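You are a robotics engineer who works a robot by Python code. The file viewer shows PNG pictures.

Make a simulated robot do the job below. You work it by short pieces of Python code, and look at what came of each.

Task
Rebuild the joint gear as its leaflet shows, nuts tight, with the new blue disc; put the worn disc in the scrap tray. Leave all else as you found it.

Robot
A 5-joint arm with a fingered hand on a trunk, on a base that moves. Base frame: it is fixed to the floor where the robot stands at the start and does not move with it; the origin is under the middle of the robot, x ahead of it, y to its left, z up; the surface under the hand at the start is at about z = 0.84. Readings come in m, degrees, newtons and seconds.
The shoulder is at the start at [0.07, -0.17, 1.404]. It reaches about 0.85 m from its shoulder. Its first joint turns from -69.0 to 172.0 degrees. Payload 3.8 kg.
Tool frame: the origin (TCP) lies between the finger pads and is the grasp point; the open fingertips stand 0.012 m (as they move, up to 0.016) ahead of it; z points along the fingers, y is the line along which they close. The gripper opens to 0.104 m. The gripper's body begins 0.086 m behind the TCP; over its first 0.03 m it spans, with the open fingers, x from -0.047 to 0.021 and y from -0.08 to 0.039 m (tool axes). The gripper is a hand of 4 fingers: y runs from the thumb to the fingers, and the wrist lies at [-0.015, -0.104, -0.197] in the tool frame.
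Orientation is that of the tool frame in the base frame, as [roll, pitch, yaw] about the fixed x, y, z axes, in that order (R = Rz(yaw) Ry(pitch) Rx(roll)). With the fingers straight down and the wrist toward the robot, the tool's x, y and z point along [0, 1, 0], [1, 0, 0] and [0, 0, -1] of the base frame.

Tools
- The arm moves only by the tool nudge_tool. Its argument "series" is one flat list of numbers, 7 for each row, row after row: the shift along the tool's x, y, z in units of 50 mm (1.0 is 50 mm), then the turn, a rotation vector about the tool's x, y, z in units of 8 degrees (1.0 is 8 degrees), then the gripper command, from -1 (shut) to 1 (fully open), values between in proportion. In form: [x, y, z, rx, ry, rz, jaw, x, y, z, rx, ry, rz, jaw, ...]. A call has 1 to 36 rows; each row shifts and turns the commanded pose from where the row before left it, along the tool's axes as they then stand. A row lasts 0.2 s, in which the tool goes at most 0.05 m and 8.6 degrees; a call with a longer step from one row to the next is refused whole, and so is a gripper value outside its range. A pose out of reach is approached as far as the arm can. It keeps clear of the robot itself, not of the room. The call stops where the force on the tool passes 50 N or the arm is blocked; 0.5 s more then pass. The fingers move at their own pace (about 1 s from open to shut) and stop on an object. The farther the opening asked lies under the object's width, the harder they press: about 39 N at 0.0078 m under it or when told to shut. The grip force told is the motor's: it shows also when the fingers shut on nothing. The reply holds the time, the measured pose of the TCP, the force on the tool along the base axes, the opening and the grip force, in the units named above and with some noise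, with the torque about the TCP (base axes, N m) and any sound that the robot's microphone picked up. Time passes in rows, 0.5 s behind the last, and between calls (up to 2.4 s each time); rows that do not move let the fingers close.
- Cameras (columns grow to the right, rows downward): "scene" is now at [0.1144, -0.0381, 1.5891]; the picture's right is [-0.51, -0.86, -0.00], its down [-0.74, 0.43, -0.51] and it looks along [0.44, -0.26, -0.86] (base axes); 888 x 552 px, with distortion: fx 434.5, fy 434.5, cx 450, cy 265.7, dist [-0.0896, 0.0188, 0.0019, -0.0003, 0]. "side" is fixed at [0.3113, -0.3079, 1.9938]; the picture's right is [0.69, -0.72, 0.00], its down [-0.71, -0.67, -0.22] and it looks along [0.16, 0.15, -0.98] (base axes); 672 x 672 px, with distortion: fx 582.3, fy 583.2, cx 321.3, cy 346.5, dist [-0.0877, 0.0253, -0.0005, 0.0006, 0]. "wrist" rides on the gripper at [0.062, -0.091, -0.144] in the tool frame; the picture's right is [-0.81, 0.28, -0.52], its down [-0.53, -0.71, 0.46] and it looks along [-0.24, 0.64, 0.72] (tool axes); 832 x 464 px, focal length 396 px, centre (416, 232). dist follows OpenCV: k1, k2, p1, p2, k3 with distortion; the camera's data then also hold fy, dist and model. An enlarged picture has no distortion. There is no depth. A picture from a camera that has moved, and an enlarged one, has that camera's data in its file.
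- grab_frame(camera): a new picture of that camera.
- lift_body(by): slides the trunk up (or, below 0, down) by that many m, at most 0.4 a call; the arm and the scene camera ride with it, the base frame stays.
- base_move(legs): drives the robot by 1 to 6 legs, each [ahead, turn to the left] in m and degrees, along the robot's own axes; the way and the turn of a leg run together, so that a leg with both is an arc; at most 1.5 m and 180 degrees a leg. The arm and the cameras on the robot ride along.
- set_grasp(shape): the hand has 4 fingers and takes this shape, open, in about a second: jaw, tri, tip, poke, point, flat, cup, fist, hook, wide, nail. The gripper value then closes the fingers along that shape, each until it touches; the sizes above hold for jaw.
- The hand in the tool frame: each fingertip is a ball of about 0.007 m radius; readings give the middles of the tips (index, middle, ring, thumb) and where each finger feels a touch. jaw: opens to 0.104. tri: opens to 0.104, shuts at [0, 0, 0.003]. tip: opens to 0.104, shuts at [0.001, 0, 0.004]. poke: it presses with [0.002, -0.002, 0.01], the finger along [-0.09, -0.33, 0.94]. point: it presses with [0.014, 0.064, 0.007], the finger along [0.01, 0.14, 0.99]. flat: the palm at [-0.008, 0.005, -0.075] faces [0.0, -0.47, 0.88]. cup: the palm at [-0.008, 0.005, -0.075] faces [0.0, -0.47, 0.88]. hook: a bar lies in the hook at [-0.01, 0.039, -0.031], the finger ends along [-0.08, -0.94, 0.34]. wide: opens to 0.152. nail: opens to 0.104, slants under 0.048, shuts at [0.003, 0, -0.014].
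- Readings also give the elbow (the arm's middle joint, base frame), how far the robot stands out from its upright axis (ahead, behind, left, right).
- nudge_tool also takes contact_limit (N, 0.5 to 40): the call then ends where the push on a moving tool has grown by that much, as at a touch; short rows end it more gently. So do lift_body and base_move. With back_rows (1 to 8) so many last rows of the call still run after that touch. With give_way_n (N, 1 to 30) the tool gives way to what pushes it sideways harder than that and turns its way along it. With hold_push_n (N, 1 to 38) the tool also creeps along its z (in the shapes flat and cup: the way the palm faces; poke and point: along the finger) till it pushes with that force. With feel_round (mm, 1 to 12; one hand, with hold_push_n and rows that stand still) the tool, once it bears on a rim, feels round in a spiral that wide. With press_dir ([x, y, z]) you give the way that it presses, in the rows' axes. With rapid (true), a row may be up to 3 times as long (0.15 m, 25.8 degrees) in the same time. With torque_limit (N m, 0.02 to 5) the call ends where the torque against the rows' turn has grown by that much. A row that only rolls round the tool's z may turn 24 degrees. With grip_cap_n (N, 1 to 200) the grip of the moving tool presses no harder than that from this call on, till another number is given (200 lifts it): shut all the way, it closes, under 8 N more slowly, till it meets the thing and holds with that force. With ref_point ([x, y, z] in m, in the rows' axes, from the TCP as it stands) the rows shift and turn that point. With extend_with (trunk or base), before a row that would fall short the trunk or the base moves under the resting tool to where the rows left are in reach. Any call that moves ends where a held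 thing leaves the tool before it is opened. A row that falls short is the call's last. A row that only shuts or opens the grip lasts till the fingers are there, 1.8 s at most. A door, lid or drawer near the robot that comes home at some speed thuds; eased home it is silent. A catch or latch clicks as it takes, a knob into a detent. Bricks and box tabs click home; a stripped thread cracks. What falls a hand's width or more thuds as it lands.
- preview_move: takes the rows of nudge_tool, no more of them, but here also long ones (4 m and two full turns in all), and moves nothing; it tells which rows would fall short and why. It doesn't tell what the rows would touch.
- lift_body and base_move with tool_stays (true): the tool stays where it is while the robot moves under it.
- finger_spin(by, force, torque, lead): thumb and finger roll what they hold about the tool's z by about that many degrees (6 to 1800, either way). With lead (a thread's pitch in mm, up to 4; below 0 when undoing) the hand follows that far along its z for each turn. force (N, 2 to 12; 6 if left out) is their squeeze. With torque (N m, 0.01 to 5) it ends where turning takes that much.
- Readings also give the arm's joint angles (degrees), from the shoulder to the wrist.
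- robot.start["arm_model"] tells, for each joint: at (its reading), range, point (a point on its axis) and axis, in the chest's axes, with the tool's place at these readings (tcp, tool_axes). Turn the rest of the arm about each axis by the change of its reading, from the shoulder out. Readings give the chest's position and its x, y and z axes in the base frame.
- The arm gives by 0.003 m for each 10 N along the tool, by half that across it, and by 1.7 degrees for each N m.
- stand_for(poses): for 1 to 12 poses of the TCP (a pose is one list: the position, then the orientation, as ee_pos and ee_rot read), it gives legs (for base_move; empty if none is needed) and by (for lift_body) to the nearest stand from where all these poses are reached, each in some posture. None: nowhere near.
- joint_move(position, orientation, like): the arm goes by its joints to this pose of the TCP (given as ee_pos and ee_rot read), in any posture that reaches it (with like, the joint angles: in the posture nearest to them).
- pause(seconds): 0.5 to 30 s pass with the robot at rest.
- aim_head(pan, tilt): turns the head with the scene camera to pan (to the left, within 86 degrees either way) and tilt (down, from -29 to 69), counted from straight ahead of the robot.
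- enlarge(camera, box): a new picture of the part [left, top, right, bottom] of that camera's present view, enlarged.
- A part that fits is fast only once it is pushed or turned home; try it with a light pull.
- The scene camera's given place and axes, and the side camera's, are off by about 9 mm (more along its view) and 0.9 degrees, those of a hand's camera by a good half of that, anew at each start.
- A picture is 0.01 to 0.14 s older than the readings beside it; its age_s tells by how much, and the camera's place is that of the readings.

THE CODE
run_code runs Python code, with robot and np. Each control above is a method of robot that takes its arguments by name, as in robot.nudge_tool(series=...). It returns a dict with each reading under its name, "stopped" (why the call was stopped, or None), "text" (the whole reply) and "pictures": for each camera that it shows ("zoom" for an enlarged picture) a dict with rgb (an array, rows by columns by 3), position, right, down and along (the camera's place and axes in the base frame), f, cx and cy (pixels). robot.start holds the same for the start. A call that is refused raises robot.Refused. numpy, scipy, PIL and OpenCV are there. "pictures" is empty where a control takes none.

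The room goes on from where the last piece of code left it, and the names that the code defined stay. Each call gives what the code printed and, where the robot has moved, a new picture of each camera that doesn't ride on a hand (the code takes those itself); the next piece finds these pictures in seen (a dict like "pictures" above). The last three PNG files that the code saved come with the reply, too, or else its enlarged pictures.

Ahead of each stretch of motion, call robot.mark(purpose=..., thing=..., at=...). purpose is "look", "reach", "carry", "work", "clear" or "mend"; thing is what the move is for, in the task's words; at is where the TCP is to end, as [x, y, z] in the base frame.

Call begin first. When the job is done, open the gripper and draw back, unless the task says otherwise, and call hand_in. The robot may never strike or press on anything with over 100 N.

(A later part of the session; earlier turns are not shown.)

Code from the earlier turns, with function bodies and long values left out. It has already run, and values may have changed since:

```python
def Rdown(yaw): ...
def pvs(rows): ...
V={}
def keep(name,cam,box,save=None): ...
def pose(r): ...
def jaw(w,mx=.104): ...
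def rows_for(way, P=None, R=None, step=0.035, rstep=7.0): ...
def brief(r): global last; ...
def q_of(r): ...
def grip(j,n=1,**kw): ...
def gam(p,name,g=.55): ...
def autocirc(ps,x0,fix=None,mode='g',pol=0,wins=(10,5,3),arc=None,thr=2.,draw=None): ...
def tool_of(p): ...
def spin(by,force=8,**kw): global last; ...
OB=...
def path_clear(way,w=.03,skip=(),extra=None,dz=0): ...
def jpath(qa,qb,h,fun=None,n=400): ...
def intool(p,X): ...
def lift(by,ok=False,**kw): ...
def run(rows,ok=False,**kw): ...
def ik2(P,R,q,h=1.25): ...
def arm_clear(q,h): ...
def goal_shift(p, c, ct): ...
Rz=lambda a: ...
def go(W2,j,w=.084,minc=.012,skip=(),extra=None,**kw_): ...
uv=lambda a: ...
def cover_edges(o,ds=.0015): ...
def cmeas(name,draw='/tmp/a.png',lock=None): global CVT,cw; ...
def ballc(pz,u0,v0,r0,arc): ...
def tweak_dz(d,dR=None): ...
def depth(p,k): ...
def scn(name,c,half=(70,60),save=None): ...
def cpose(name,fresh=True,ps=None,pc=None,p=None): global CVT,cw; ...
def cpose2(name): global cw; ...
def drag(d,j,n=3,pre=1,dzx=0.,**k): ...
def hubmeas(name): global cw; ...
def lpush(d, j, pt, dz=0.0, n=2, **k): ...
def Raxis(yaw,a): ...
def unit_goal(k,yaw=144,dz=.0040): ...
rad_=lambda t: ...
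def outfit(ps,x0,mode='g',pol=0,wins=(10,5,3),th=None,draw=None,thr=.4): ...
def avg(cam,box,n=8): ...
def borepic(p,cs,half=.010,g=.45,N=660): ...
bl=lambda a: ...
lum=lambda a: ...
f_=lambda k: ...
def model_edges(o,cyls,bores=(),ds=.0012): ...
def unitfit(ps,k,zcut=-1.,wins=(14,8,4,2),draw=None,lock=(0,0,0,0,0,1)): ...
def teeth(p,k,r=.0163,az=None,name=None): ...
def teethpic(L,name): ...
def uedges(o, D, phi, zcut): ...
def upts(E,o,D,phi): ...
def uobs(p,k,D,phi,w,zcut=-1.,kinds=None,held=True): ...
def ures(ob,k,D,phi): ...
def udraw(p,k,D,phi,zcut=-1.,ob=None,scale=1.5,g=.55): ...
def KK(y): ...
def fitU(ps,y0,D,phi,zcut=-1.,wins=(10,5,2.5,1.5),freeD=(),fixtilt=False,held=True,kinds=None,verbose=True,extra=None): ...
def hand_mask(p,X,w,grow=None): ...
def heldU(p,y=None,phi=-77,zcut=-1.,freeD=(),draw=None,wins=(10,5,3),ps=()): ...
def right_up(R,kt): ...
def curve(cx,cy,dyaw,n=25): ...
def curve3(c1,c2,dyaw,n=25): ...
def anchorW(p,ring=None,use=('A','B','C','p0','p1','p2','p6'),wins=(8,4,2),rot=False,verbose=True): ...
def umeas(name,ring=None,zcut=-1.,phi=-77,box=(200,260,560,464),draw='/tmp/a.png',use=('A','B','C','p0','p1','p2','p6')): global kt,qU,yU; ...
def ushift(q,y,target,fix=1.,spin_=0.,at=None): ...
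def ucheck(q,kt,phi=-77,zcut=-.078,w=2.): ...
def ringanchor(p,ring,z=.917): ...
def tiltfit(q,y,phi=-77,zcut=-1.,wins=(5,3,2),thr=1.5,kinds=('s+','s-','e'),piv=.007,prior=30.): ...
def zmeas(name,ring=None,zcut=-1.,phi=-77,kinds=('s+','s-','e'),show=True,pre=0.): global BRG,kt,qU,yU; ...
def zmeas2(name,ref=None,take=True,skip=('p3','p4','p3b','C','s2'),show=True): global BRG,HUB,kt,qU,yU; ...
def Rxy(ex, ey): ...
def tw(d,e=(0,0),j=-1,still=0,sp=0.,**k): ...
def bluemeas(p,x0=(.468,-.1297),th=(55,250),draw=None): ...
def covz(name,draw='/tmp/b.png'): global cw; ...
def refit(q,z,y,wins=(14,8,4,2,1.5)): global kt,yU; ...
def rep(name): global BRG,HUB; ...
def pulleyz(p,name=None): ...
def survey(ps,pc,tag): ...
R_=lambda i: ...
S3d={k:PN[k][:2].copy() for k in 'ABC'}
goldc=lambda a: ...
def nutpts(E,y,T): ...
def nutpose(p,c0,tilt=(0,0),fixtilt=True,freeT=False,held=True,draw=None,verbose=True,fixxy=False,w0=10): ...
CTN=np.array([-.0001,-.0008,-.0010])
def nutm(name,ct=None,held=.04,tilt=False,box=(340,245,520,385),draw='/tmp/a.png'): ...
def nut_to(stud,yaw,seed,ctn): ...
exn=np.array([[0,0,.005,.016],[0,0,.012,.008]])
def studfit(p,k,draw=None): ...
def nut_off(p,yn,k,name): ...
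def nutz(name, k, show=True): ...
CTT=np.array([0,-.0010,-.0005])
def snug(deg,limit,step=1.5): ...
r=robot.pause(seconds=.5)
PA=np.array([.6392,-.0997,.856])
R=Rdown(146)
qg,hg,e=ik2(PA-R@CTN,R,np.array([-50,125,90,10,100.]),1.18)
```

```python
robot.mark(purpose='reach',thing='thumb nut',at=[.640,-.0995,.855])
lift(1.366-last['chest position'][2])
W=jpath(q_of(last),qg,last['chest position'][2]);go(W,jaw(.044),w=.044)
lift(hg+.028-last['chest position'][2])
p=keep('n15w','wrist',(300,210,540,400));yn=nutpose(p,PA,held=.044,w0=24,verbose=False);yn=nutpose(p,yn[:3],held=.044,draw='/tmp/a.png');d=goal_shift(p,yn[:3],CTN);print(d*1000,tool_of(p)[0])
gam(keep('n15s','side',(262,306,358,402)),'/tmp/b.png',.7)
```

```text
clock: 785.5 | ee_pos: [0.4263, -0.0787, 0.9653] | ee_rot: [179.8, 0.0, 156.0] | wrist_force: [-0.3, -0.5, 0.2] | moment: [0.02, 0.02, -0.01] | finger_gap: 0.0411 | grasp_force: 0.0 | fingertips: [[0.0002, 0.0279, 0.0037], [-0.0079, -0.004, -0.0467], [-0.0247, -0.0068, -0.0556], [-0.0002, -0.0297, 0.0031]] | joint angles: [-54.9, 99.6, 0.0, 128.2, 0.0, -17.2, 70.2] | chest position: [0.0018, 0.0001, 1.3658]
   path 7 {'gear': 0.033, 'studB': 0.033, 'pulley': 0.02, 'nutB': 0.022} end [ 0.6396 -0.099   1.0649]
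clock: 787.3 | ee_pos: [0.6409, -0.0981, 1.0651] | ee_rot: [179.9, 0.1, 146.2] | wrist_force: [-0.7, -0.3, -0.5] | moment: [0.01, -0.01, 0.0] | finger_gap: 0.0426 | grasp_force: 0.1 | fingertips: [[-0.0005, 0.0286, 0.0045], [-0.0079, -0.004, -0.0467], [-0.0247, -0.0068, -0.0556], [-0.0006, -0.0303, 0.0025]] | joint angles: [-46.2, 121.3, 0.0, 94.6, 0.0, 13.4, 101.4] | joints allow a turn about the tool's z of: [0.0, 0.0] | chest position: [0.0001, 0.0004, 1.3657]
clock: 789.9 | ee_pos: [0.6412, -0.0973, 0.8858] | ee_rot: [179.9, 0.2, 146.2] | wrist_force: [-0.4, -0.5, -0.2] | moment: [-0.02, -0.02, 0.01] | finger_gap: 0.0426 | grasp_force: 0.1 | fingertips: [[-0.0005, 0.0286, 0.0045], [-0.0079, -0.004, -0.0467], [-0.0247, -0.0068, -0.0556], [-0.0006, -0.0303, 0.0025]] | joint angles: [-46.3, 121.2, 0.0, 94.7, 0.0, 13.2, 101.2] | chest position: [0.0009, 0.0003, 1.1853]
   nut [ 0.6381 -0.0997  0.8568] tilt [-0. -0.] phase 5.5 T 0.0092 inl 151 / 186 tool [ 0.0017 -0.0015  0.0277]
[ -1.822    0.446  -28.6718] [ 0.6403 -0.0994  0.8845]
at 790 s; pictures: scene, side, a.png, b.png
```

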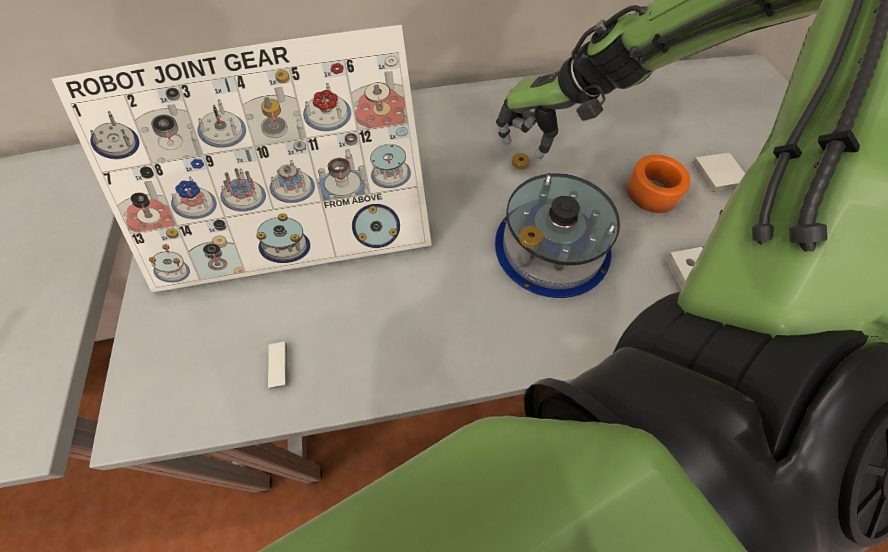

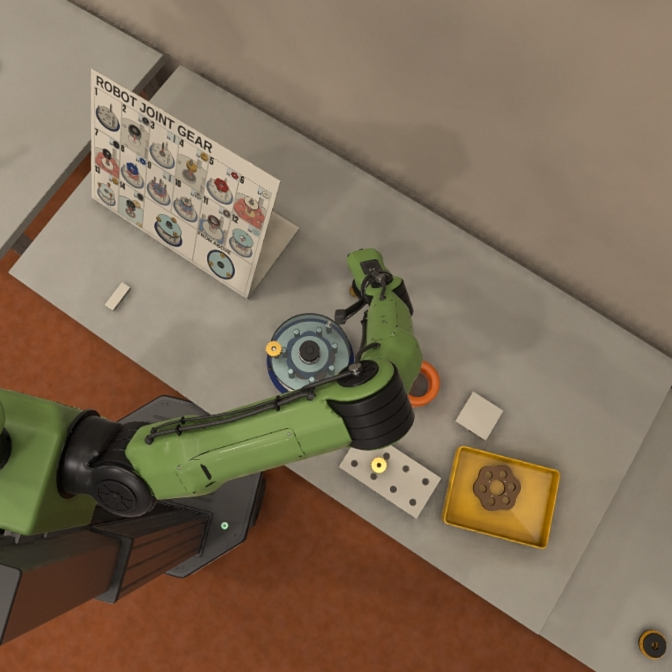

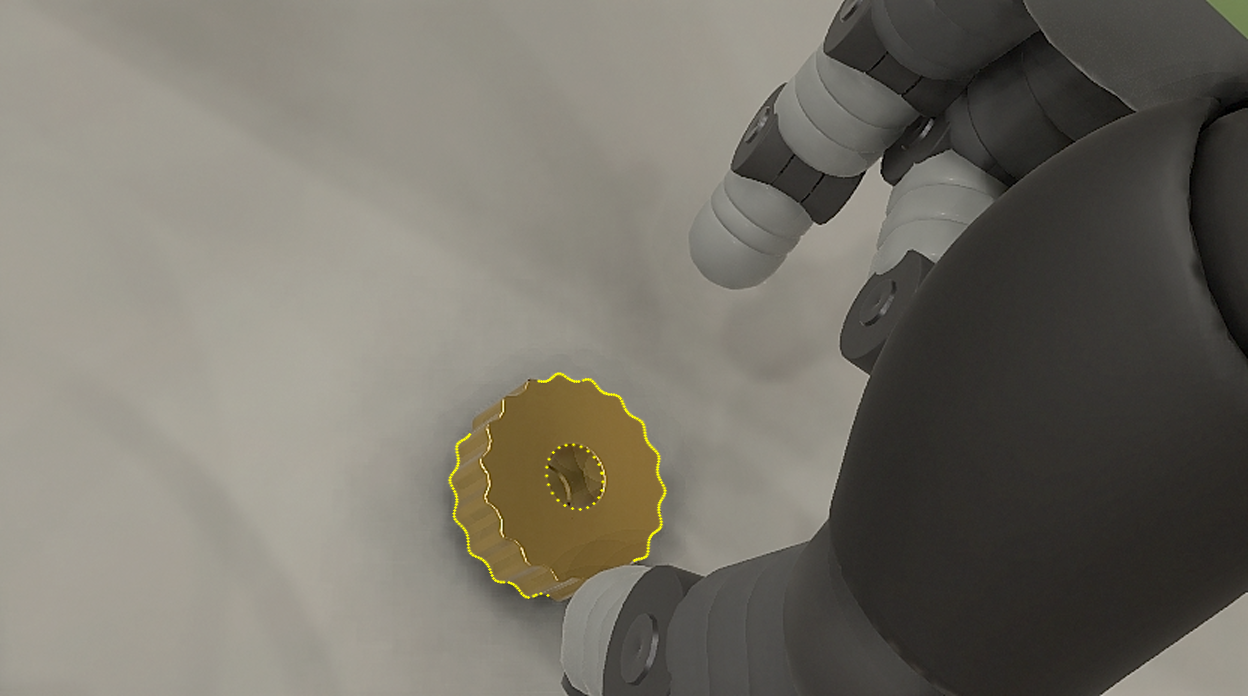

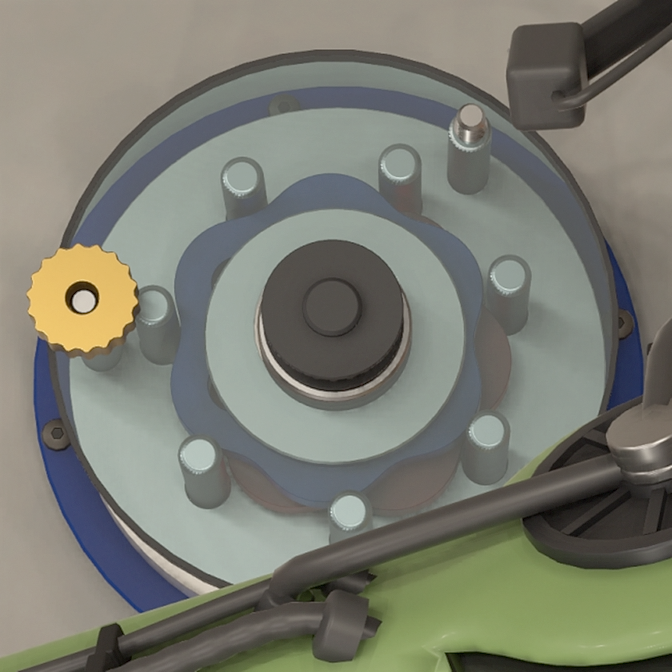

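```python
for pp in (V['s0_gear'],V['n15s']):
    x=autocirc([pp],[*S3d['B'],.934,.0045],fix={2:.934},mode='gold',pol=1,wins=(8,4,2));print(((x[:2]-S3d['B'])*1000).round(2))
dz=tw((-.0012,.0005),j=jaw(.040))
lift(-.0290-dz)
p,yn=nutm('n16w');print(goal_shift(p,yn[:3],CTN)*1000)
```

```text
circ [ 0.426  -0.0798  0.934   0.0045] inliers 120 / 120
[-0.24 -0.34]
   circ [ 0.4261 -0.0799  0.934   0.0045] inliers 120 / 120
[-0.23 -0.35]
   dz mm -0.89
clock: 790.5 | ee_pos: [0.6407, -0.0985, 0.8837] | ee_rot: [-180.0, 0.2, 146.0] | wrist_force: [0.4, -0.2, 0.0] | moment: [-0.01, 0.0, -0.04] | finger_gap: 0.0387 | grasp_force: 0.1 | fingertips: [[-0.0004, 0.0264, 0.0045], [-0.0094, -0.0039, -0.0465], [-0.0247, -0.0068, -0.0556], [-0.0004, -0.0279, 0.0031]] | joint angles: [-46.4, 121.3, 0.0, 95.0, 0.0, 12.8, 101.2] | joints allow a turn about the tool's z of: [0.0, 0.0] | chest position: [0.0013, 0.0002, 1.1853]
clock: 791.5 | ee_pos: [0.6392, -0.0968, 0.8561] | ee_rot: [-180.0, 0.2, 146.0] | wrist_force: [0.3, -0.1, 0.6] | moment: [0.01, 0.0, 0.02] | finger_gap: 0.0394 | grasp_force: 0.1 | fingertips: [[0.0002, 0.0262, 0.004], [-0.0094, -0.0039, -0.0465], [-0.0247, -0.0068, -0.0556], [-0.0004, -0.0279, 0.0031]] | joint angles: [-46.4, 121.3, 0.0, 95.1, 0.0, 12.6, 101.3] | chest position: [0.0006, -0.0004, 1.157]
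   nut [ 0.6378 -0.1     0.8564] tilt [ 0. -0.] phase 5.6 T 0.0092 inl 111 / 148 tool [ 0.0002 -0.0019 -0.0018]
[-0.8137 -0.733   0.8334]
at 791 s; pictures: scene, side, a.png
```

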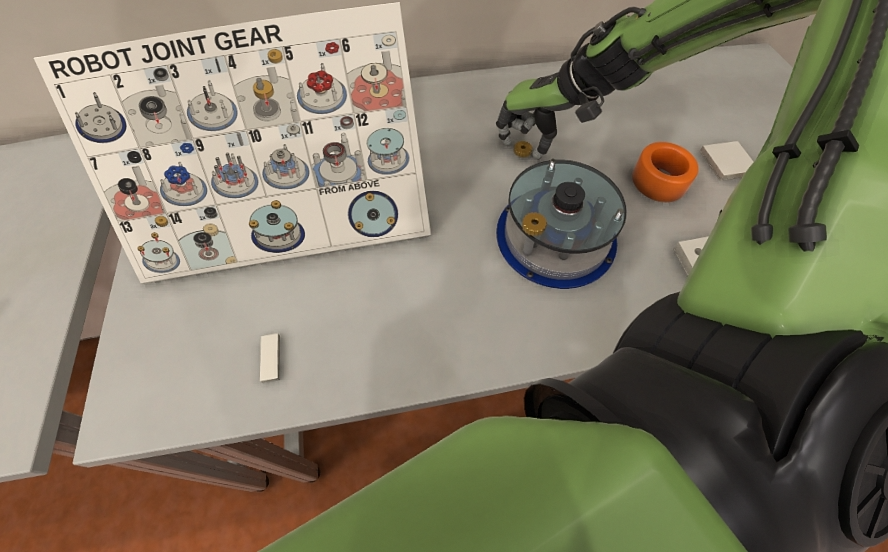

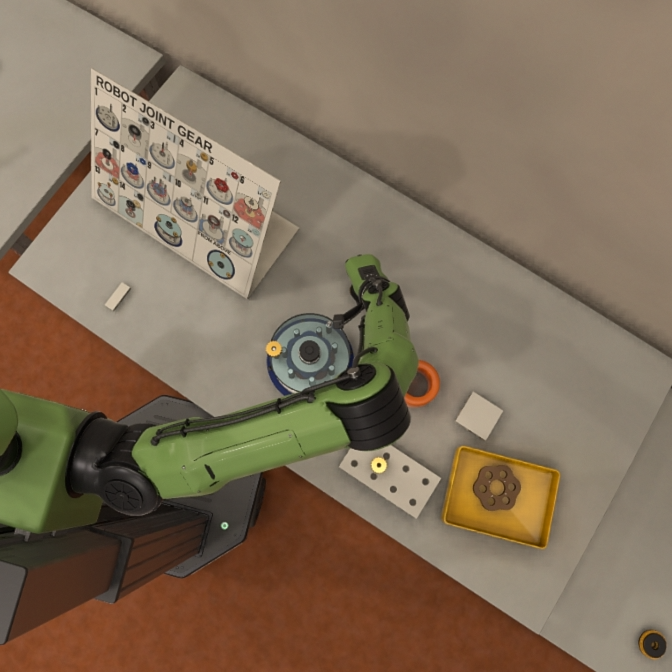

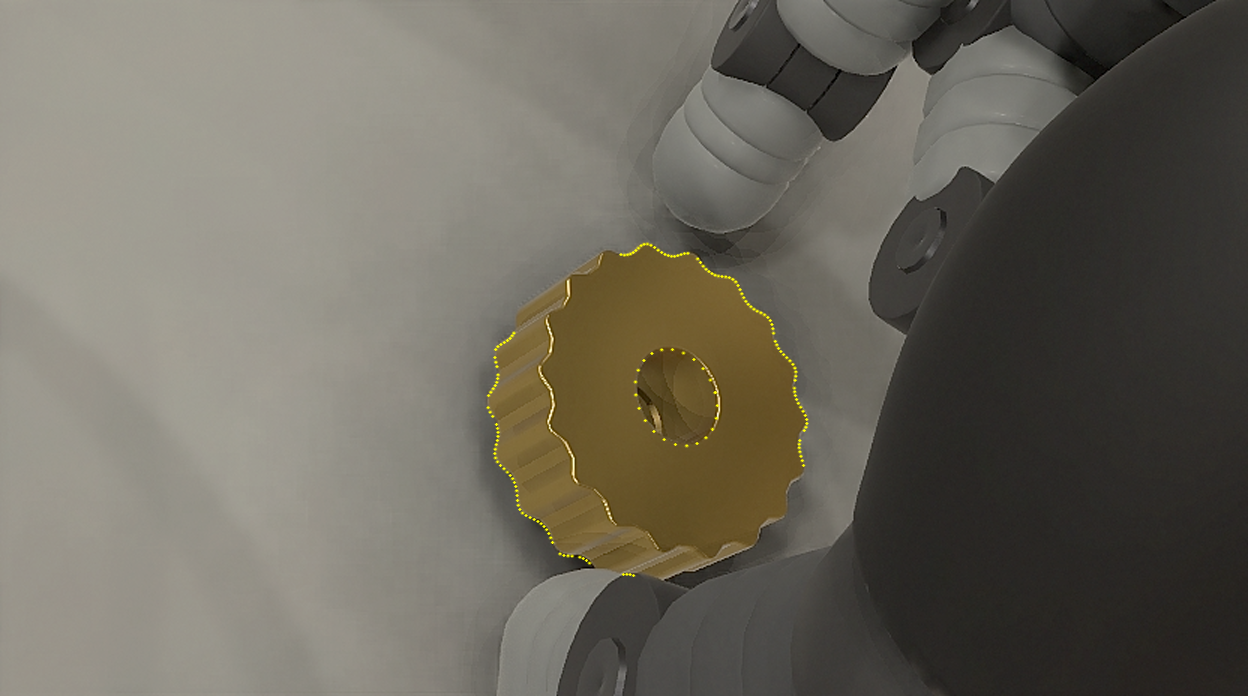

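```python
grip(-1,1,grip_cap_n=6)
OB.pop('nutA',None)
robot.mark(purpose='carry',thing='thumb nut',at=[*map(float,S3d['A']),.939])
ctn=np.array([0,-.0014,-.001]);Pg,qg,hg=nut_to('A',146,[-51.5,104.5,114.4,-15.1,92.4],ctn);hh=hg+(.9675-Pg[2]);print(qg,hh)
lift(hh-last['chest position'][2])
p,yn=nutm('n17w',ct=ctn,held=True,tilt=True);ctn=intool(p,yn)
Pg,qg,hg=nut_to('A',146,qg,ctn)
W=jpath(q_of(last),qg,last['chest position'][2]);go(W,-1,w=.028,extra=exn)
p,yn=nutm('n18w',ct=ctn,held=True,tilt=True,box=(320,245,520,400));d1,d2=nut_off(p,yn,'A','n18c')
```

```text
clock: 793.0 | ee_pos: [0.6396, -0.0987, 0.8536] | ee_rot: [179.9, 0.1, 146.2] | wrist_force: [0.5, -0.8, 0.8] | mean force: [-0.12, 0.1, 0.4] | moment: [-0.03, 0.01, 0.03] | finger_gap: 0.0218 | grasp_force: 6.5 | fingertips: [[0.0002, 0.0177, 0.0043], [-0.0078, -0.0037, -0.0523], [-0.0248, -0.0065, -0.0606], [0.0002, -0.0212, 0.003]] | touch: [[-0.0007, 0.0133, 0.0037], -, -, [0.0004, -0.0162, 0.0028]] | joint angles: [-46.3, 121.2, 0.0, 95.0, 0.0, 12.9, 101.2] | joints allow a turn about the tool's z of: [0.0, 0.0] | chest position: [-0.0005, -0.0007, 1.1566]
[-51.5061 105.5869 110.01    -4.1192  84.9237] 1.3589705380070636
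clock: 795.9 | ee_pos: [0.6386, -0.0983, 1.0559] | ee_rot: [179.9, 0.1, 146.2] | wrist_force: [0.0, -1.2, 0.4] | moment: [0.02, 0.0, -0.01] | finger_gap: 0.0222 | grasp_force: 6.1 | fingertips: [[0.0002, 0.0177, 0.0043], [-0.0081, -0.0037, -0.0596], [-0.0247, -0.0048, -0.0661], [-0.0001, -0.0218, 0.0035]] | touch: [[0.0002, 0.0128, 0.0044], -, -, [0.0003, -0.0159, 0.003]] | joint angles: [-46.3, 121.1, 0.0, 95.0, 0.0, 12.8, 101.1] | chest position: [0.0016, -0.0009, 1.3588]
   nut [ 0.6392 -0.1004  1.0573] tilt [-0.  -0.8] phase 5.2 T 0.0092 inl 120 / 134 tool [-0.0003 -0.0013 -0.002 ]
   path 4 {'gear': 0.025, 'studA': 0.018, 'pulley': 0.035} end [ 0.5355 -0.1181  0.9673]
clock: 797.1 | ee_pos: [0.5358, -0.117, 0.9661] | ee_rot: [-180.0, -0.3, 146.0] | wrist_force: [-0.1, -0.1, -0.6] | moment: [-0.02, 0.02, -0.01] | finger_gap: 0.0223 | grasp_force: 5.8 | fingertips: [[0.0002, 0.0177, 0.0043], [-0.0081, -0.0037, -0.0596], [-0.0247, -0.0048, -0.0661], [-0.0001, -0.0218, 0.0035]] | touch: [[-0.0001, 0.0133, 0.0045], -, -, [-0.0006, -0.0156, 0.0027]] | joint angles: [-51.5, 105.7, 0.0, 110.3, 0.0, -4.4, 85.2] | joints allow a turn about the tool's z of: [0.0, 0.0] | chest position: [-0.0004, -0.0002, 1.3577]
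   nut [ 0.5337 -0.1189  0.967 ] tilt [-0.1 -0.7] phase 5.0 T 0.0092 inl 114 / 132 tool [-0.0004 -0.0012 -0.0017]
   stud [ 0.5335 -0.119 ] [ 0.534  -0.1189]
   wrist: stud - nut bottom mm [ 0.04 -0.24] stud - nut top [ 0.08 -0.06] nut z 0.967
   stud [ 0.5354 -0.1192] [ 0.5358 -0.1194]
   scene: stud - nut top [-0.12 -0.3 ] scene z 0.9675
at 797 s; pictures: scene, side, a.png, b.png, c.png
```

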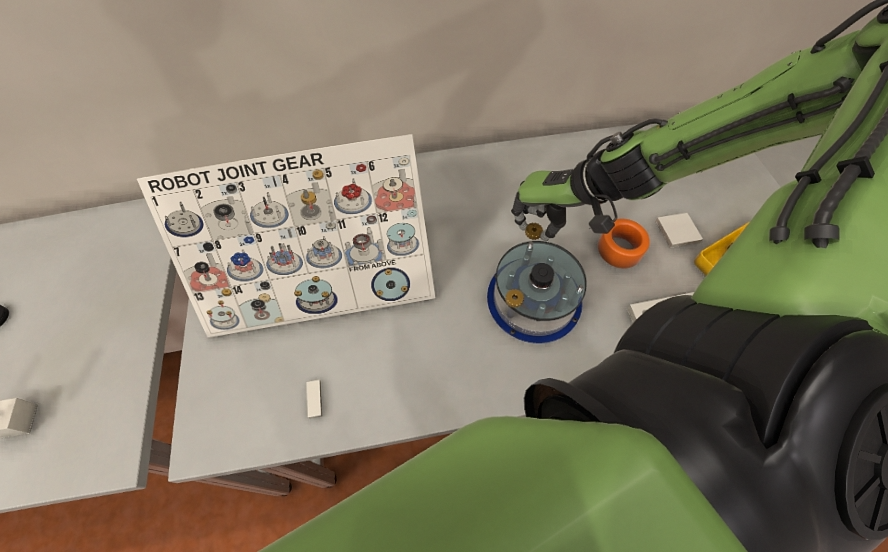

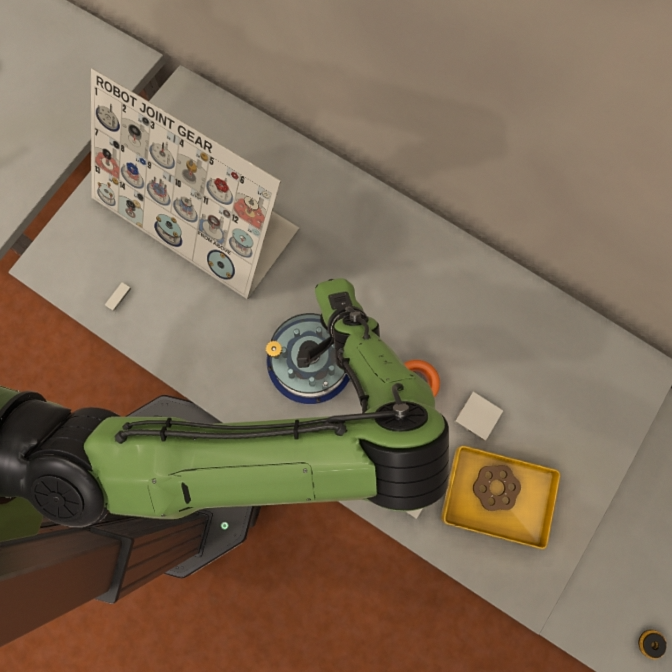

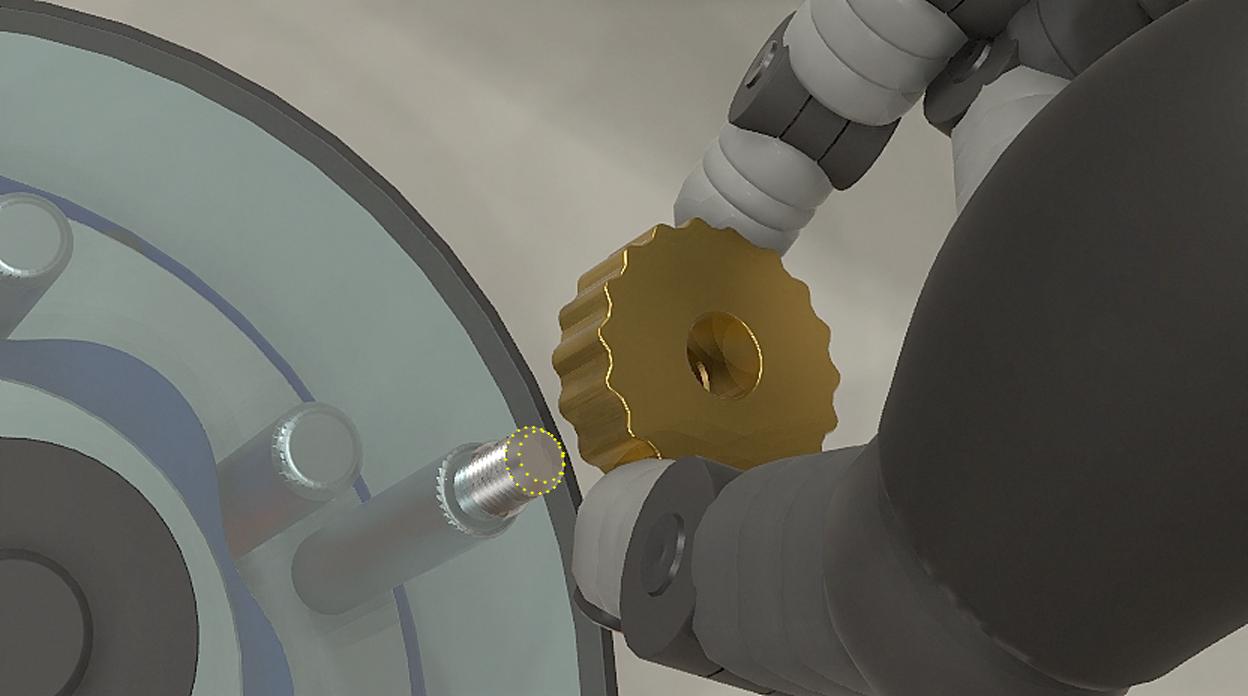

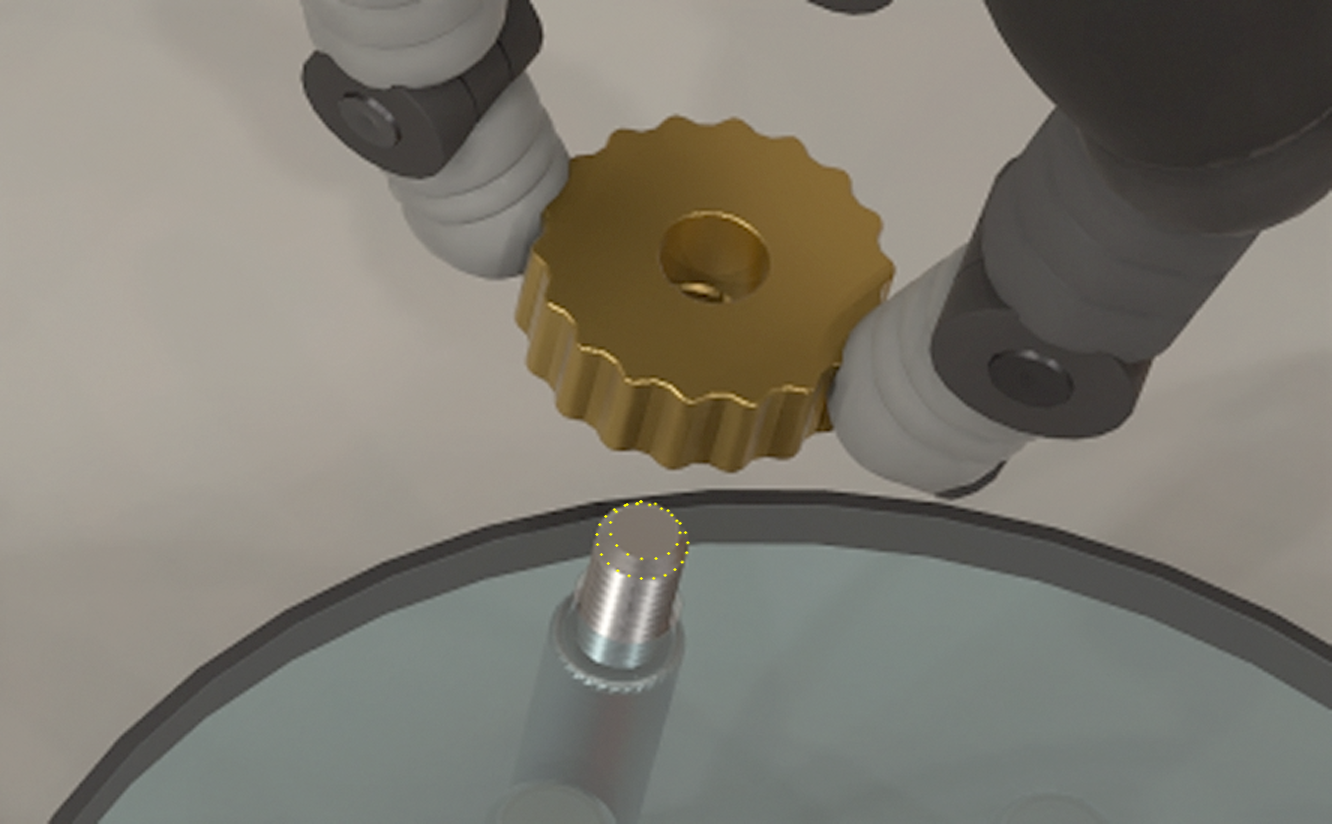

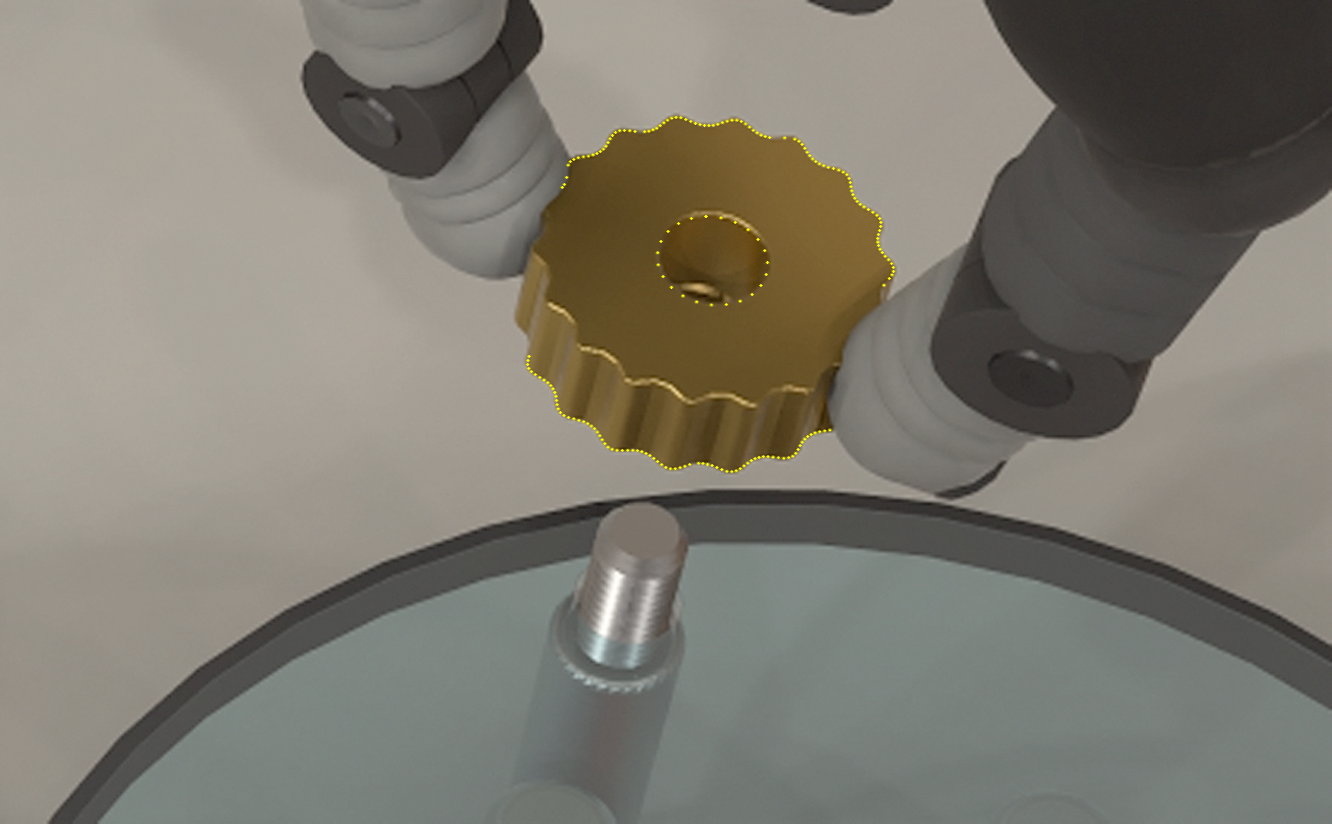

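```python
robot.mark(purpose='carry',thing='nut A onto its stud',at=[0.5358,-0.117,0.936])
lift(-0.020)
r=lift(-0.012,ok=True,contact_limit=2)
print(last['stopped'],last['ee_pos'],last['wrist_force'],last['finger_gap'])
p,yn=nutm('nA_down',ct=ctn)
P,R=tool_of(p);print('nut',yn[:3].round(4),'in tool',(R.T@(yn[:3]-P)).round(4))
print(nutz('nA_dz','A'))
```

```text
clock: 798.0 | ee_pos: [0.5363, -0.1155, 0.9474] | ee_rot: [-179.9, -0.3, 146.0] | wrist_force: [0.6, -0.9, -0.5] | moment: [-0.02, -0.02, 0.0] | finger_gap: 0.0223 | grasp_force: 5.7 | fingertips: [[0.0002, 0.0177, 0.0043], [-0.0081, -0.0037, -0.0596], [-0.0247, -0.0048, -0.0661], [-0.0001, -0.0218, 0.0035]] | touch: [[0.0003, 0.0135, 0.004], -, -, [0.0, -0.0161, 0.0022]] | joint angles: [-51.5, 105.8, 0.0, 110.2, 0.0, -4.2, 85.3] | chest position: [-0.0, -0.0004, 1.3384]
clock: 799.3 | ee_pos: [0.5351, -0.1175, 0.9388] | ee_rot: [-179.9, -0.4, 146.0] | wrist_force: [-1.0, -1.0, -4.3] | moment: [0.04, 0.0, 0.0] | finger_gap: 0.024 | grasp_force: 6.5 | fingertips: [[0.0002, 0.0177, 0.0043], [-0.0081, -0.0037, -0.0596], [-0.025, -0.0037, -0.0656], [-0.0001, -0.0218, 0.0035]] | touch: [[0.0001, 0.013, 0.0044], -, -, [-0.001, -0.0161, 0.0038]] | joint angles: [-51.7, 105.7, 0.0, 110.1, 0.0, -4.1, 85.2] | chest position: [0.001, -0.001, 1.3302] | stopped: the force on the tool changed by as much as was asked; the commanded pose is now the measured one
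the force on the tool changed by as much as was asked; the commanded pose is now the measured one [0.5351, -0.1175, 0.9388] [-1.0, -1.0, -4.3] 0.024
   nut [ 0.5342 -0.1189  0.9387] tilt [-0. -0.] phase 5.7 T 0.0092 inl 113 / 127 tool [-0.0002 -0.0016 -0.0011]
nut [ 0.5342 -0.1189  0.9387] in tool [-0.0002 -0.0016 -0.0011]
   scene: nut top z 0.9381 aside mm [-0.12 -0.35] phase 5.7
0.9380640525032887
at 799 s; pictures: scene, side, a.png, b.png
```

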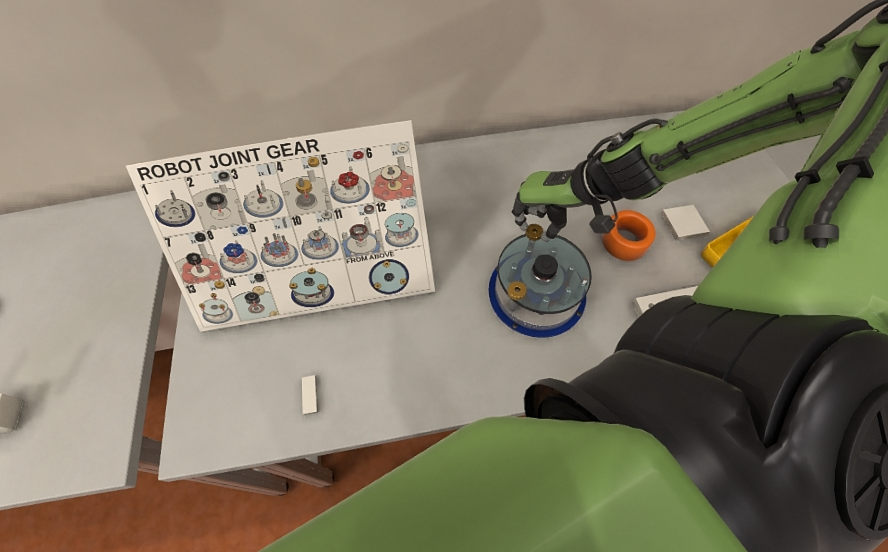

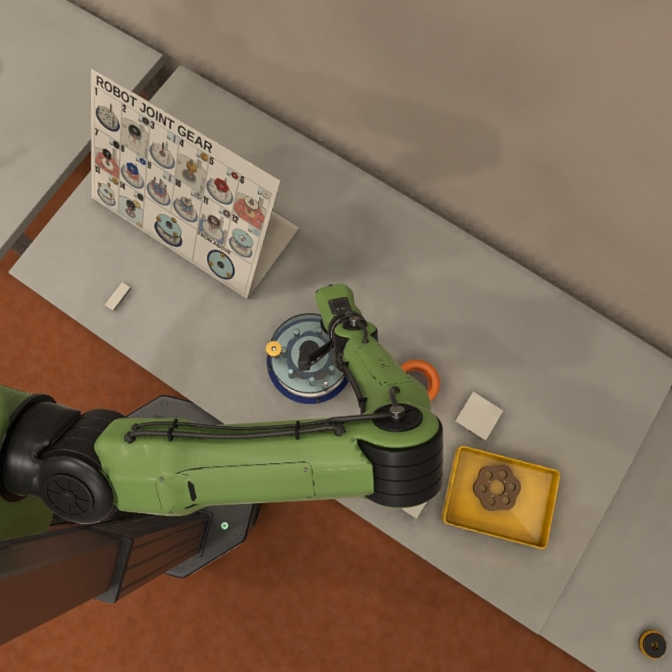

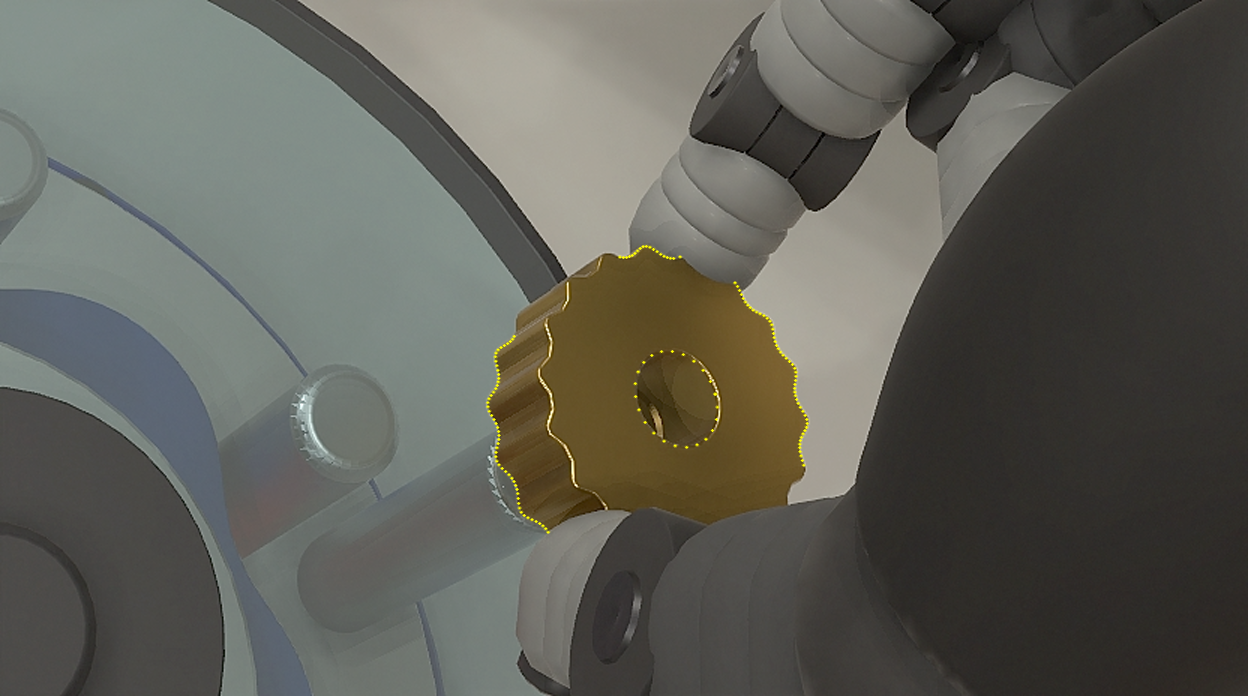

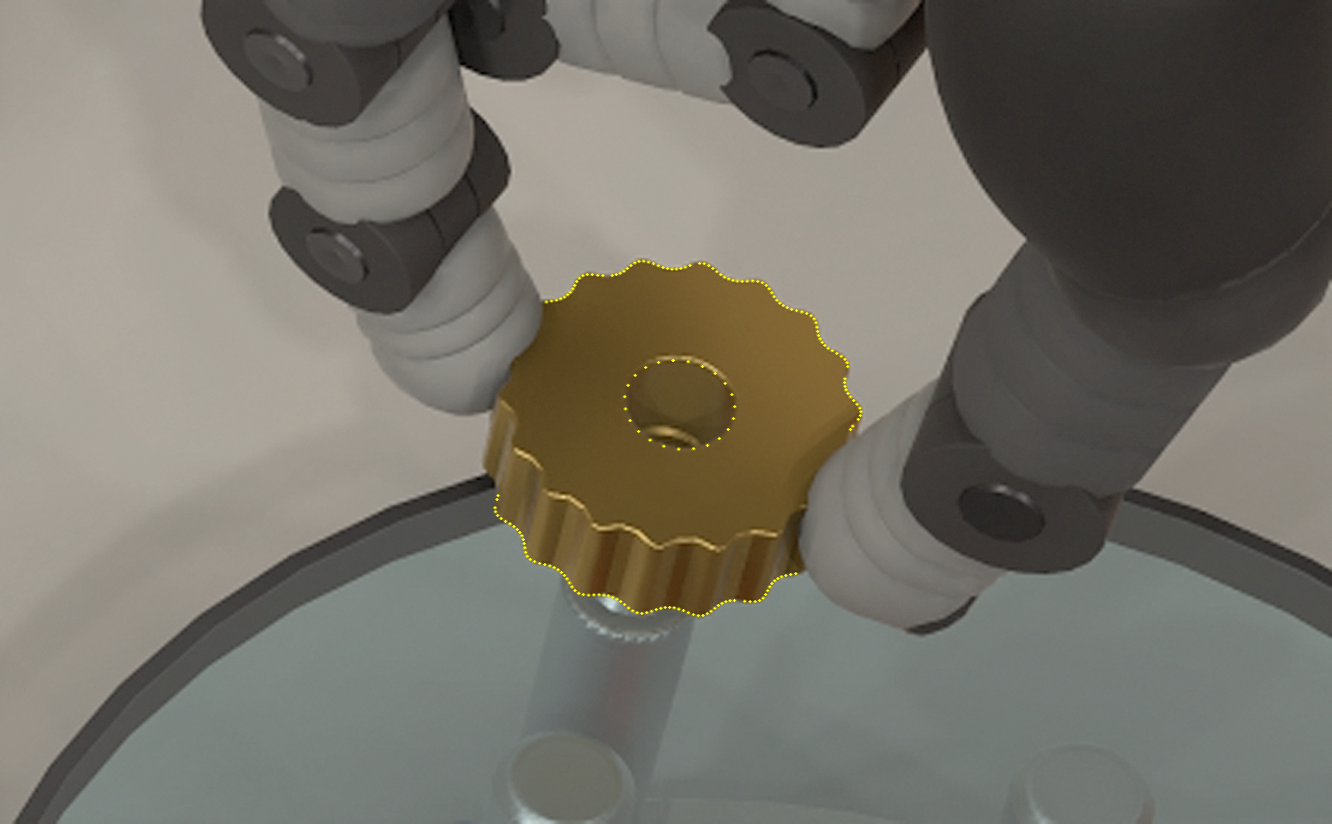

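```python
robot.mark(purpose='work',thing='nut A: screw on',at=[0.5351,-0.1175,0.9388])
r=spin(380,force=6)
p,yn=nutm('nA_s1',ct=ctn)
P,R=tool_of(p);print('nut',yn[:3].round(4),'in tool',(R.T@(yn[:3]-P)).round(4))
print(nutz('nA_s1z','A'))
```

```text
{'clock': 819.8, 'ee_pos': [0.5353, -0.1158, 0.9405], 'mean force': None, 'moment': [0.0, -0.01, 0.0], 'finger_gap': 0.0304, 'fingers rolled': 379.0, 'strokes': 10, 'stopped': None} []
   nut [ 0.535  -0.1193  0.9369] tilt [-0. -0.] phase 17.7 T 0.0092 inl 142 / 152 tool [-0.0006 -0.0025  0.0015]
nut [ 0.535  -0.1193  0.9369] in tool [-0.0006 -0.0025  0.0015]
   scene: nut top z 0.9362 aside mm [-0.13 -0.38] phase 17.7
0.9362277378793654
at 820 s; pictures: scene, side, a.png, b.png
```

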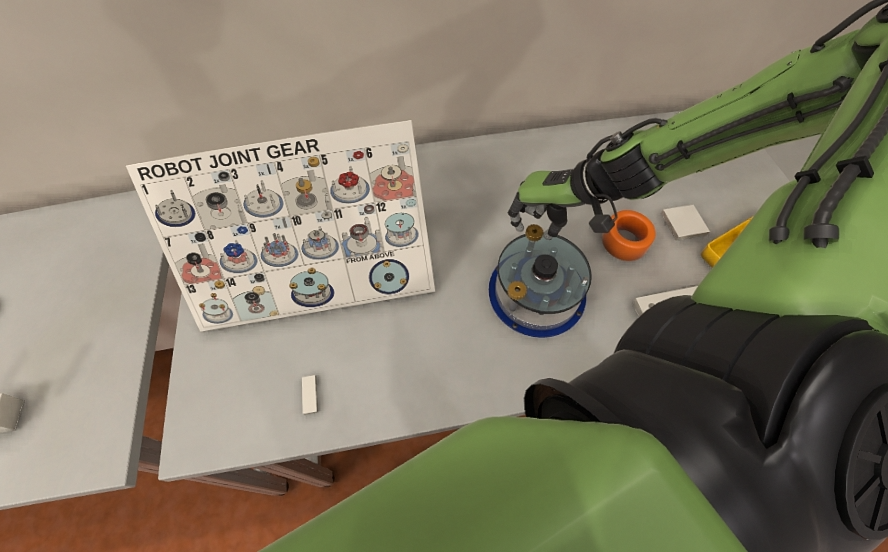

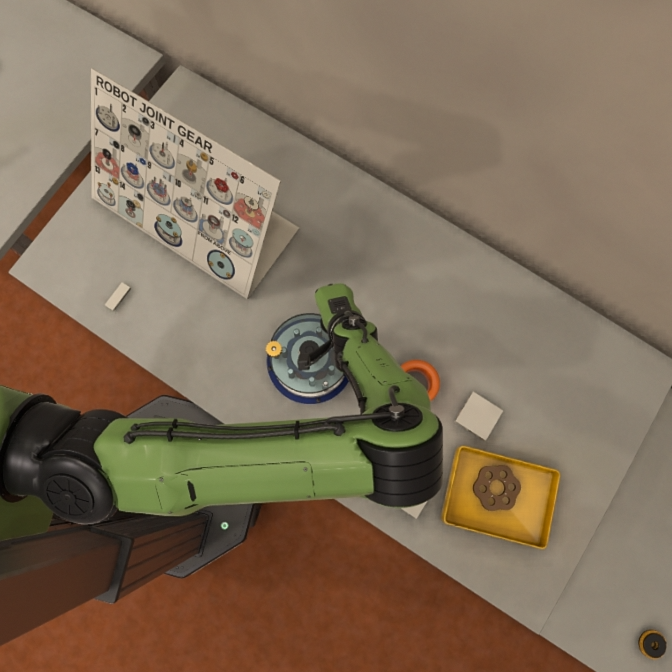

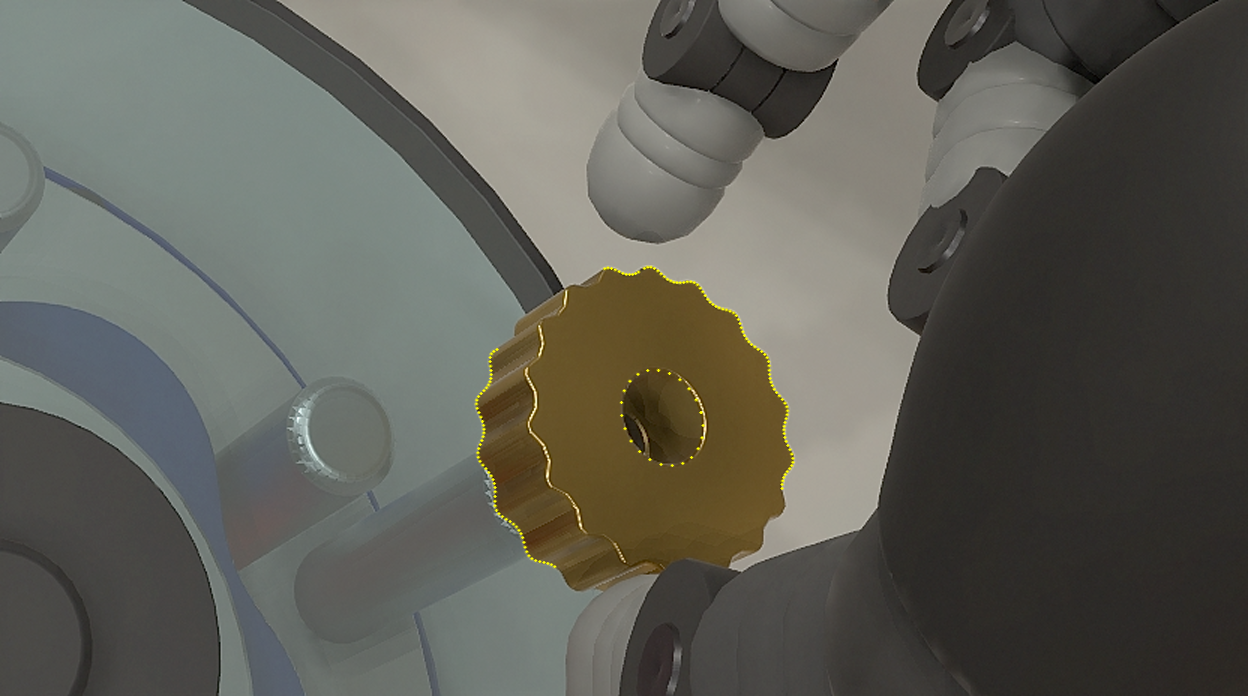

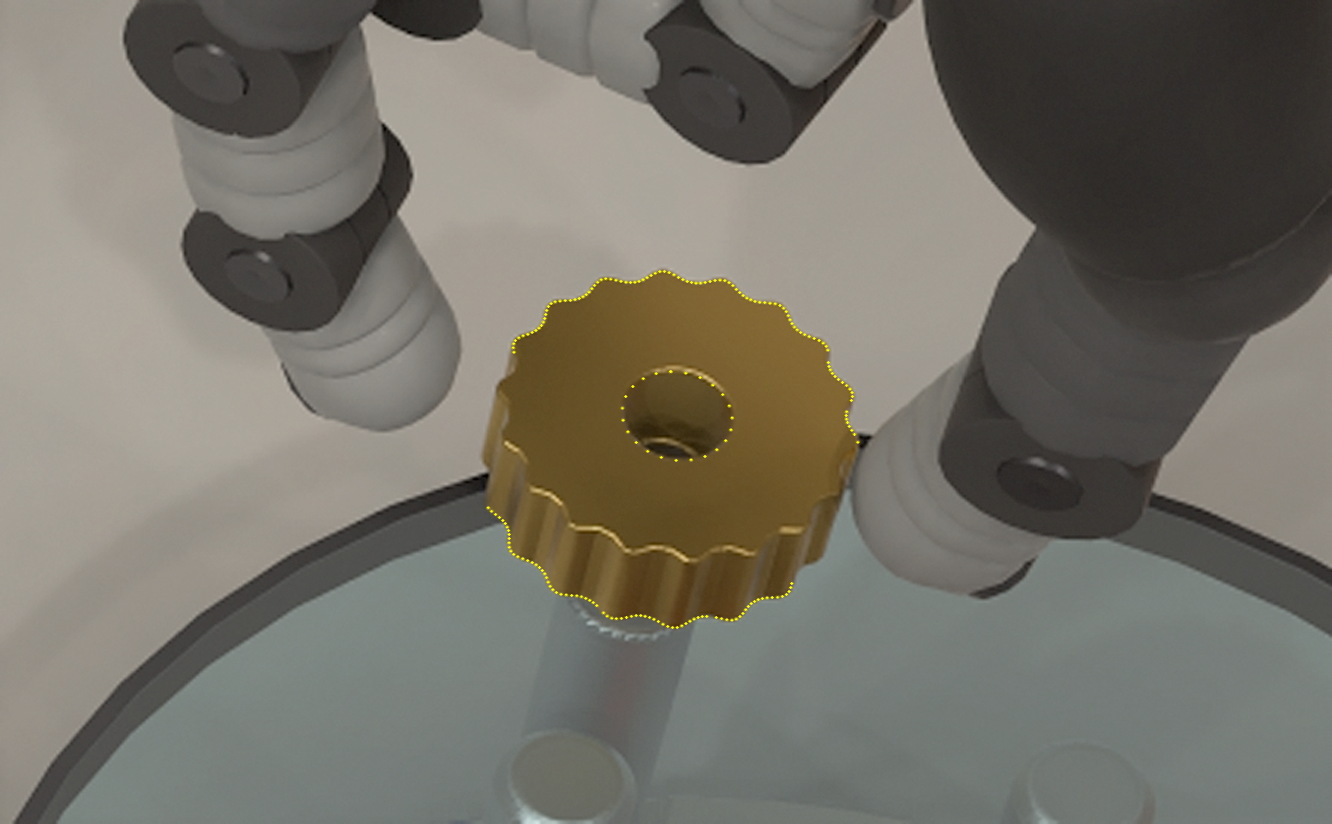

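```python
robot.mark(purpose='work',thing='nut A: screw on',at=[0.5353,-0.1165,0.935])
lift(-0.0055)
p,yn=nutm('nA_s1b',ct=ctn)
P,R=tool_of(p);it=R.T@(yn[:3]-P);print('in tool',it.round(4))
if abs(it[0])<.002 and abs(it[1]+.001)<.003:
    r=spin(1000,force=8)
    p,yn=nutm('nA_s2',ct=ctn)
    print(nutz('nA_s2z','A'))
```

```text
clock: 820.5 | ee_pos: [0.5353, -0.1171, 0.9343] | ee_rot: [-179.9, -0.4, 146.0] | wrist_force: [0.1, -0.8, 0.5] | moment: [0.03, 0.0, 0.01] | finger_gap: 0.0334 | grasp_force: 0.1 | fingertips: [[-0.0001, 0.0243, 0.0035], [-0.0092, -0.0043, -0.0473], [-0.0245, -0.0069, -0.0543], [0.0014, -0.0251, 0.0026]] | joint angles: [-51.6, 105.9, 0.0, 110.1, 0.0, -4.1, 85.4] | chest position: [-0.0, 0.0011, 1.3277]
   nut [ 0.5344 -0.1194  0.9384] tilt [-0. -0.] phase 17.8 T 0.0092 inl 125 / 144 tool [-0.0003 -0.0022 -0.004 ]
in tool [-0.0003 -0.0022 -0.004 ]
{'clock': 847.3, 'ee_pos': [0.5345, -0.1158, 0.9361], 'mean force': [-1.11, -1.01, 0.15], 'moment': [-0.01, 0.0, 0.01], 'finger_gap': 0.034, 'fingers rolled': 510.0, 'strokes': 12, 'stopped': None} []
   nut [ 0.5352 -0.1203  0.9358] tilt [-0. -0.] phase 1.2 T 0.0092 inl 128 / 148 tool [-0.0007 -0.0022 -0.0014]
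   scene: nut top z 0.934 aside mm [-0.11 -0.34] phase 1.0
0.9339533536720225
at 847 s; pictures: scene, side, a.png, b.png
```

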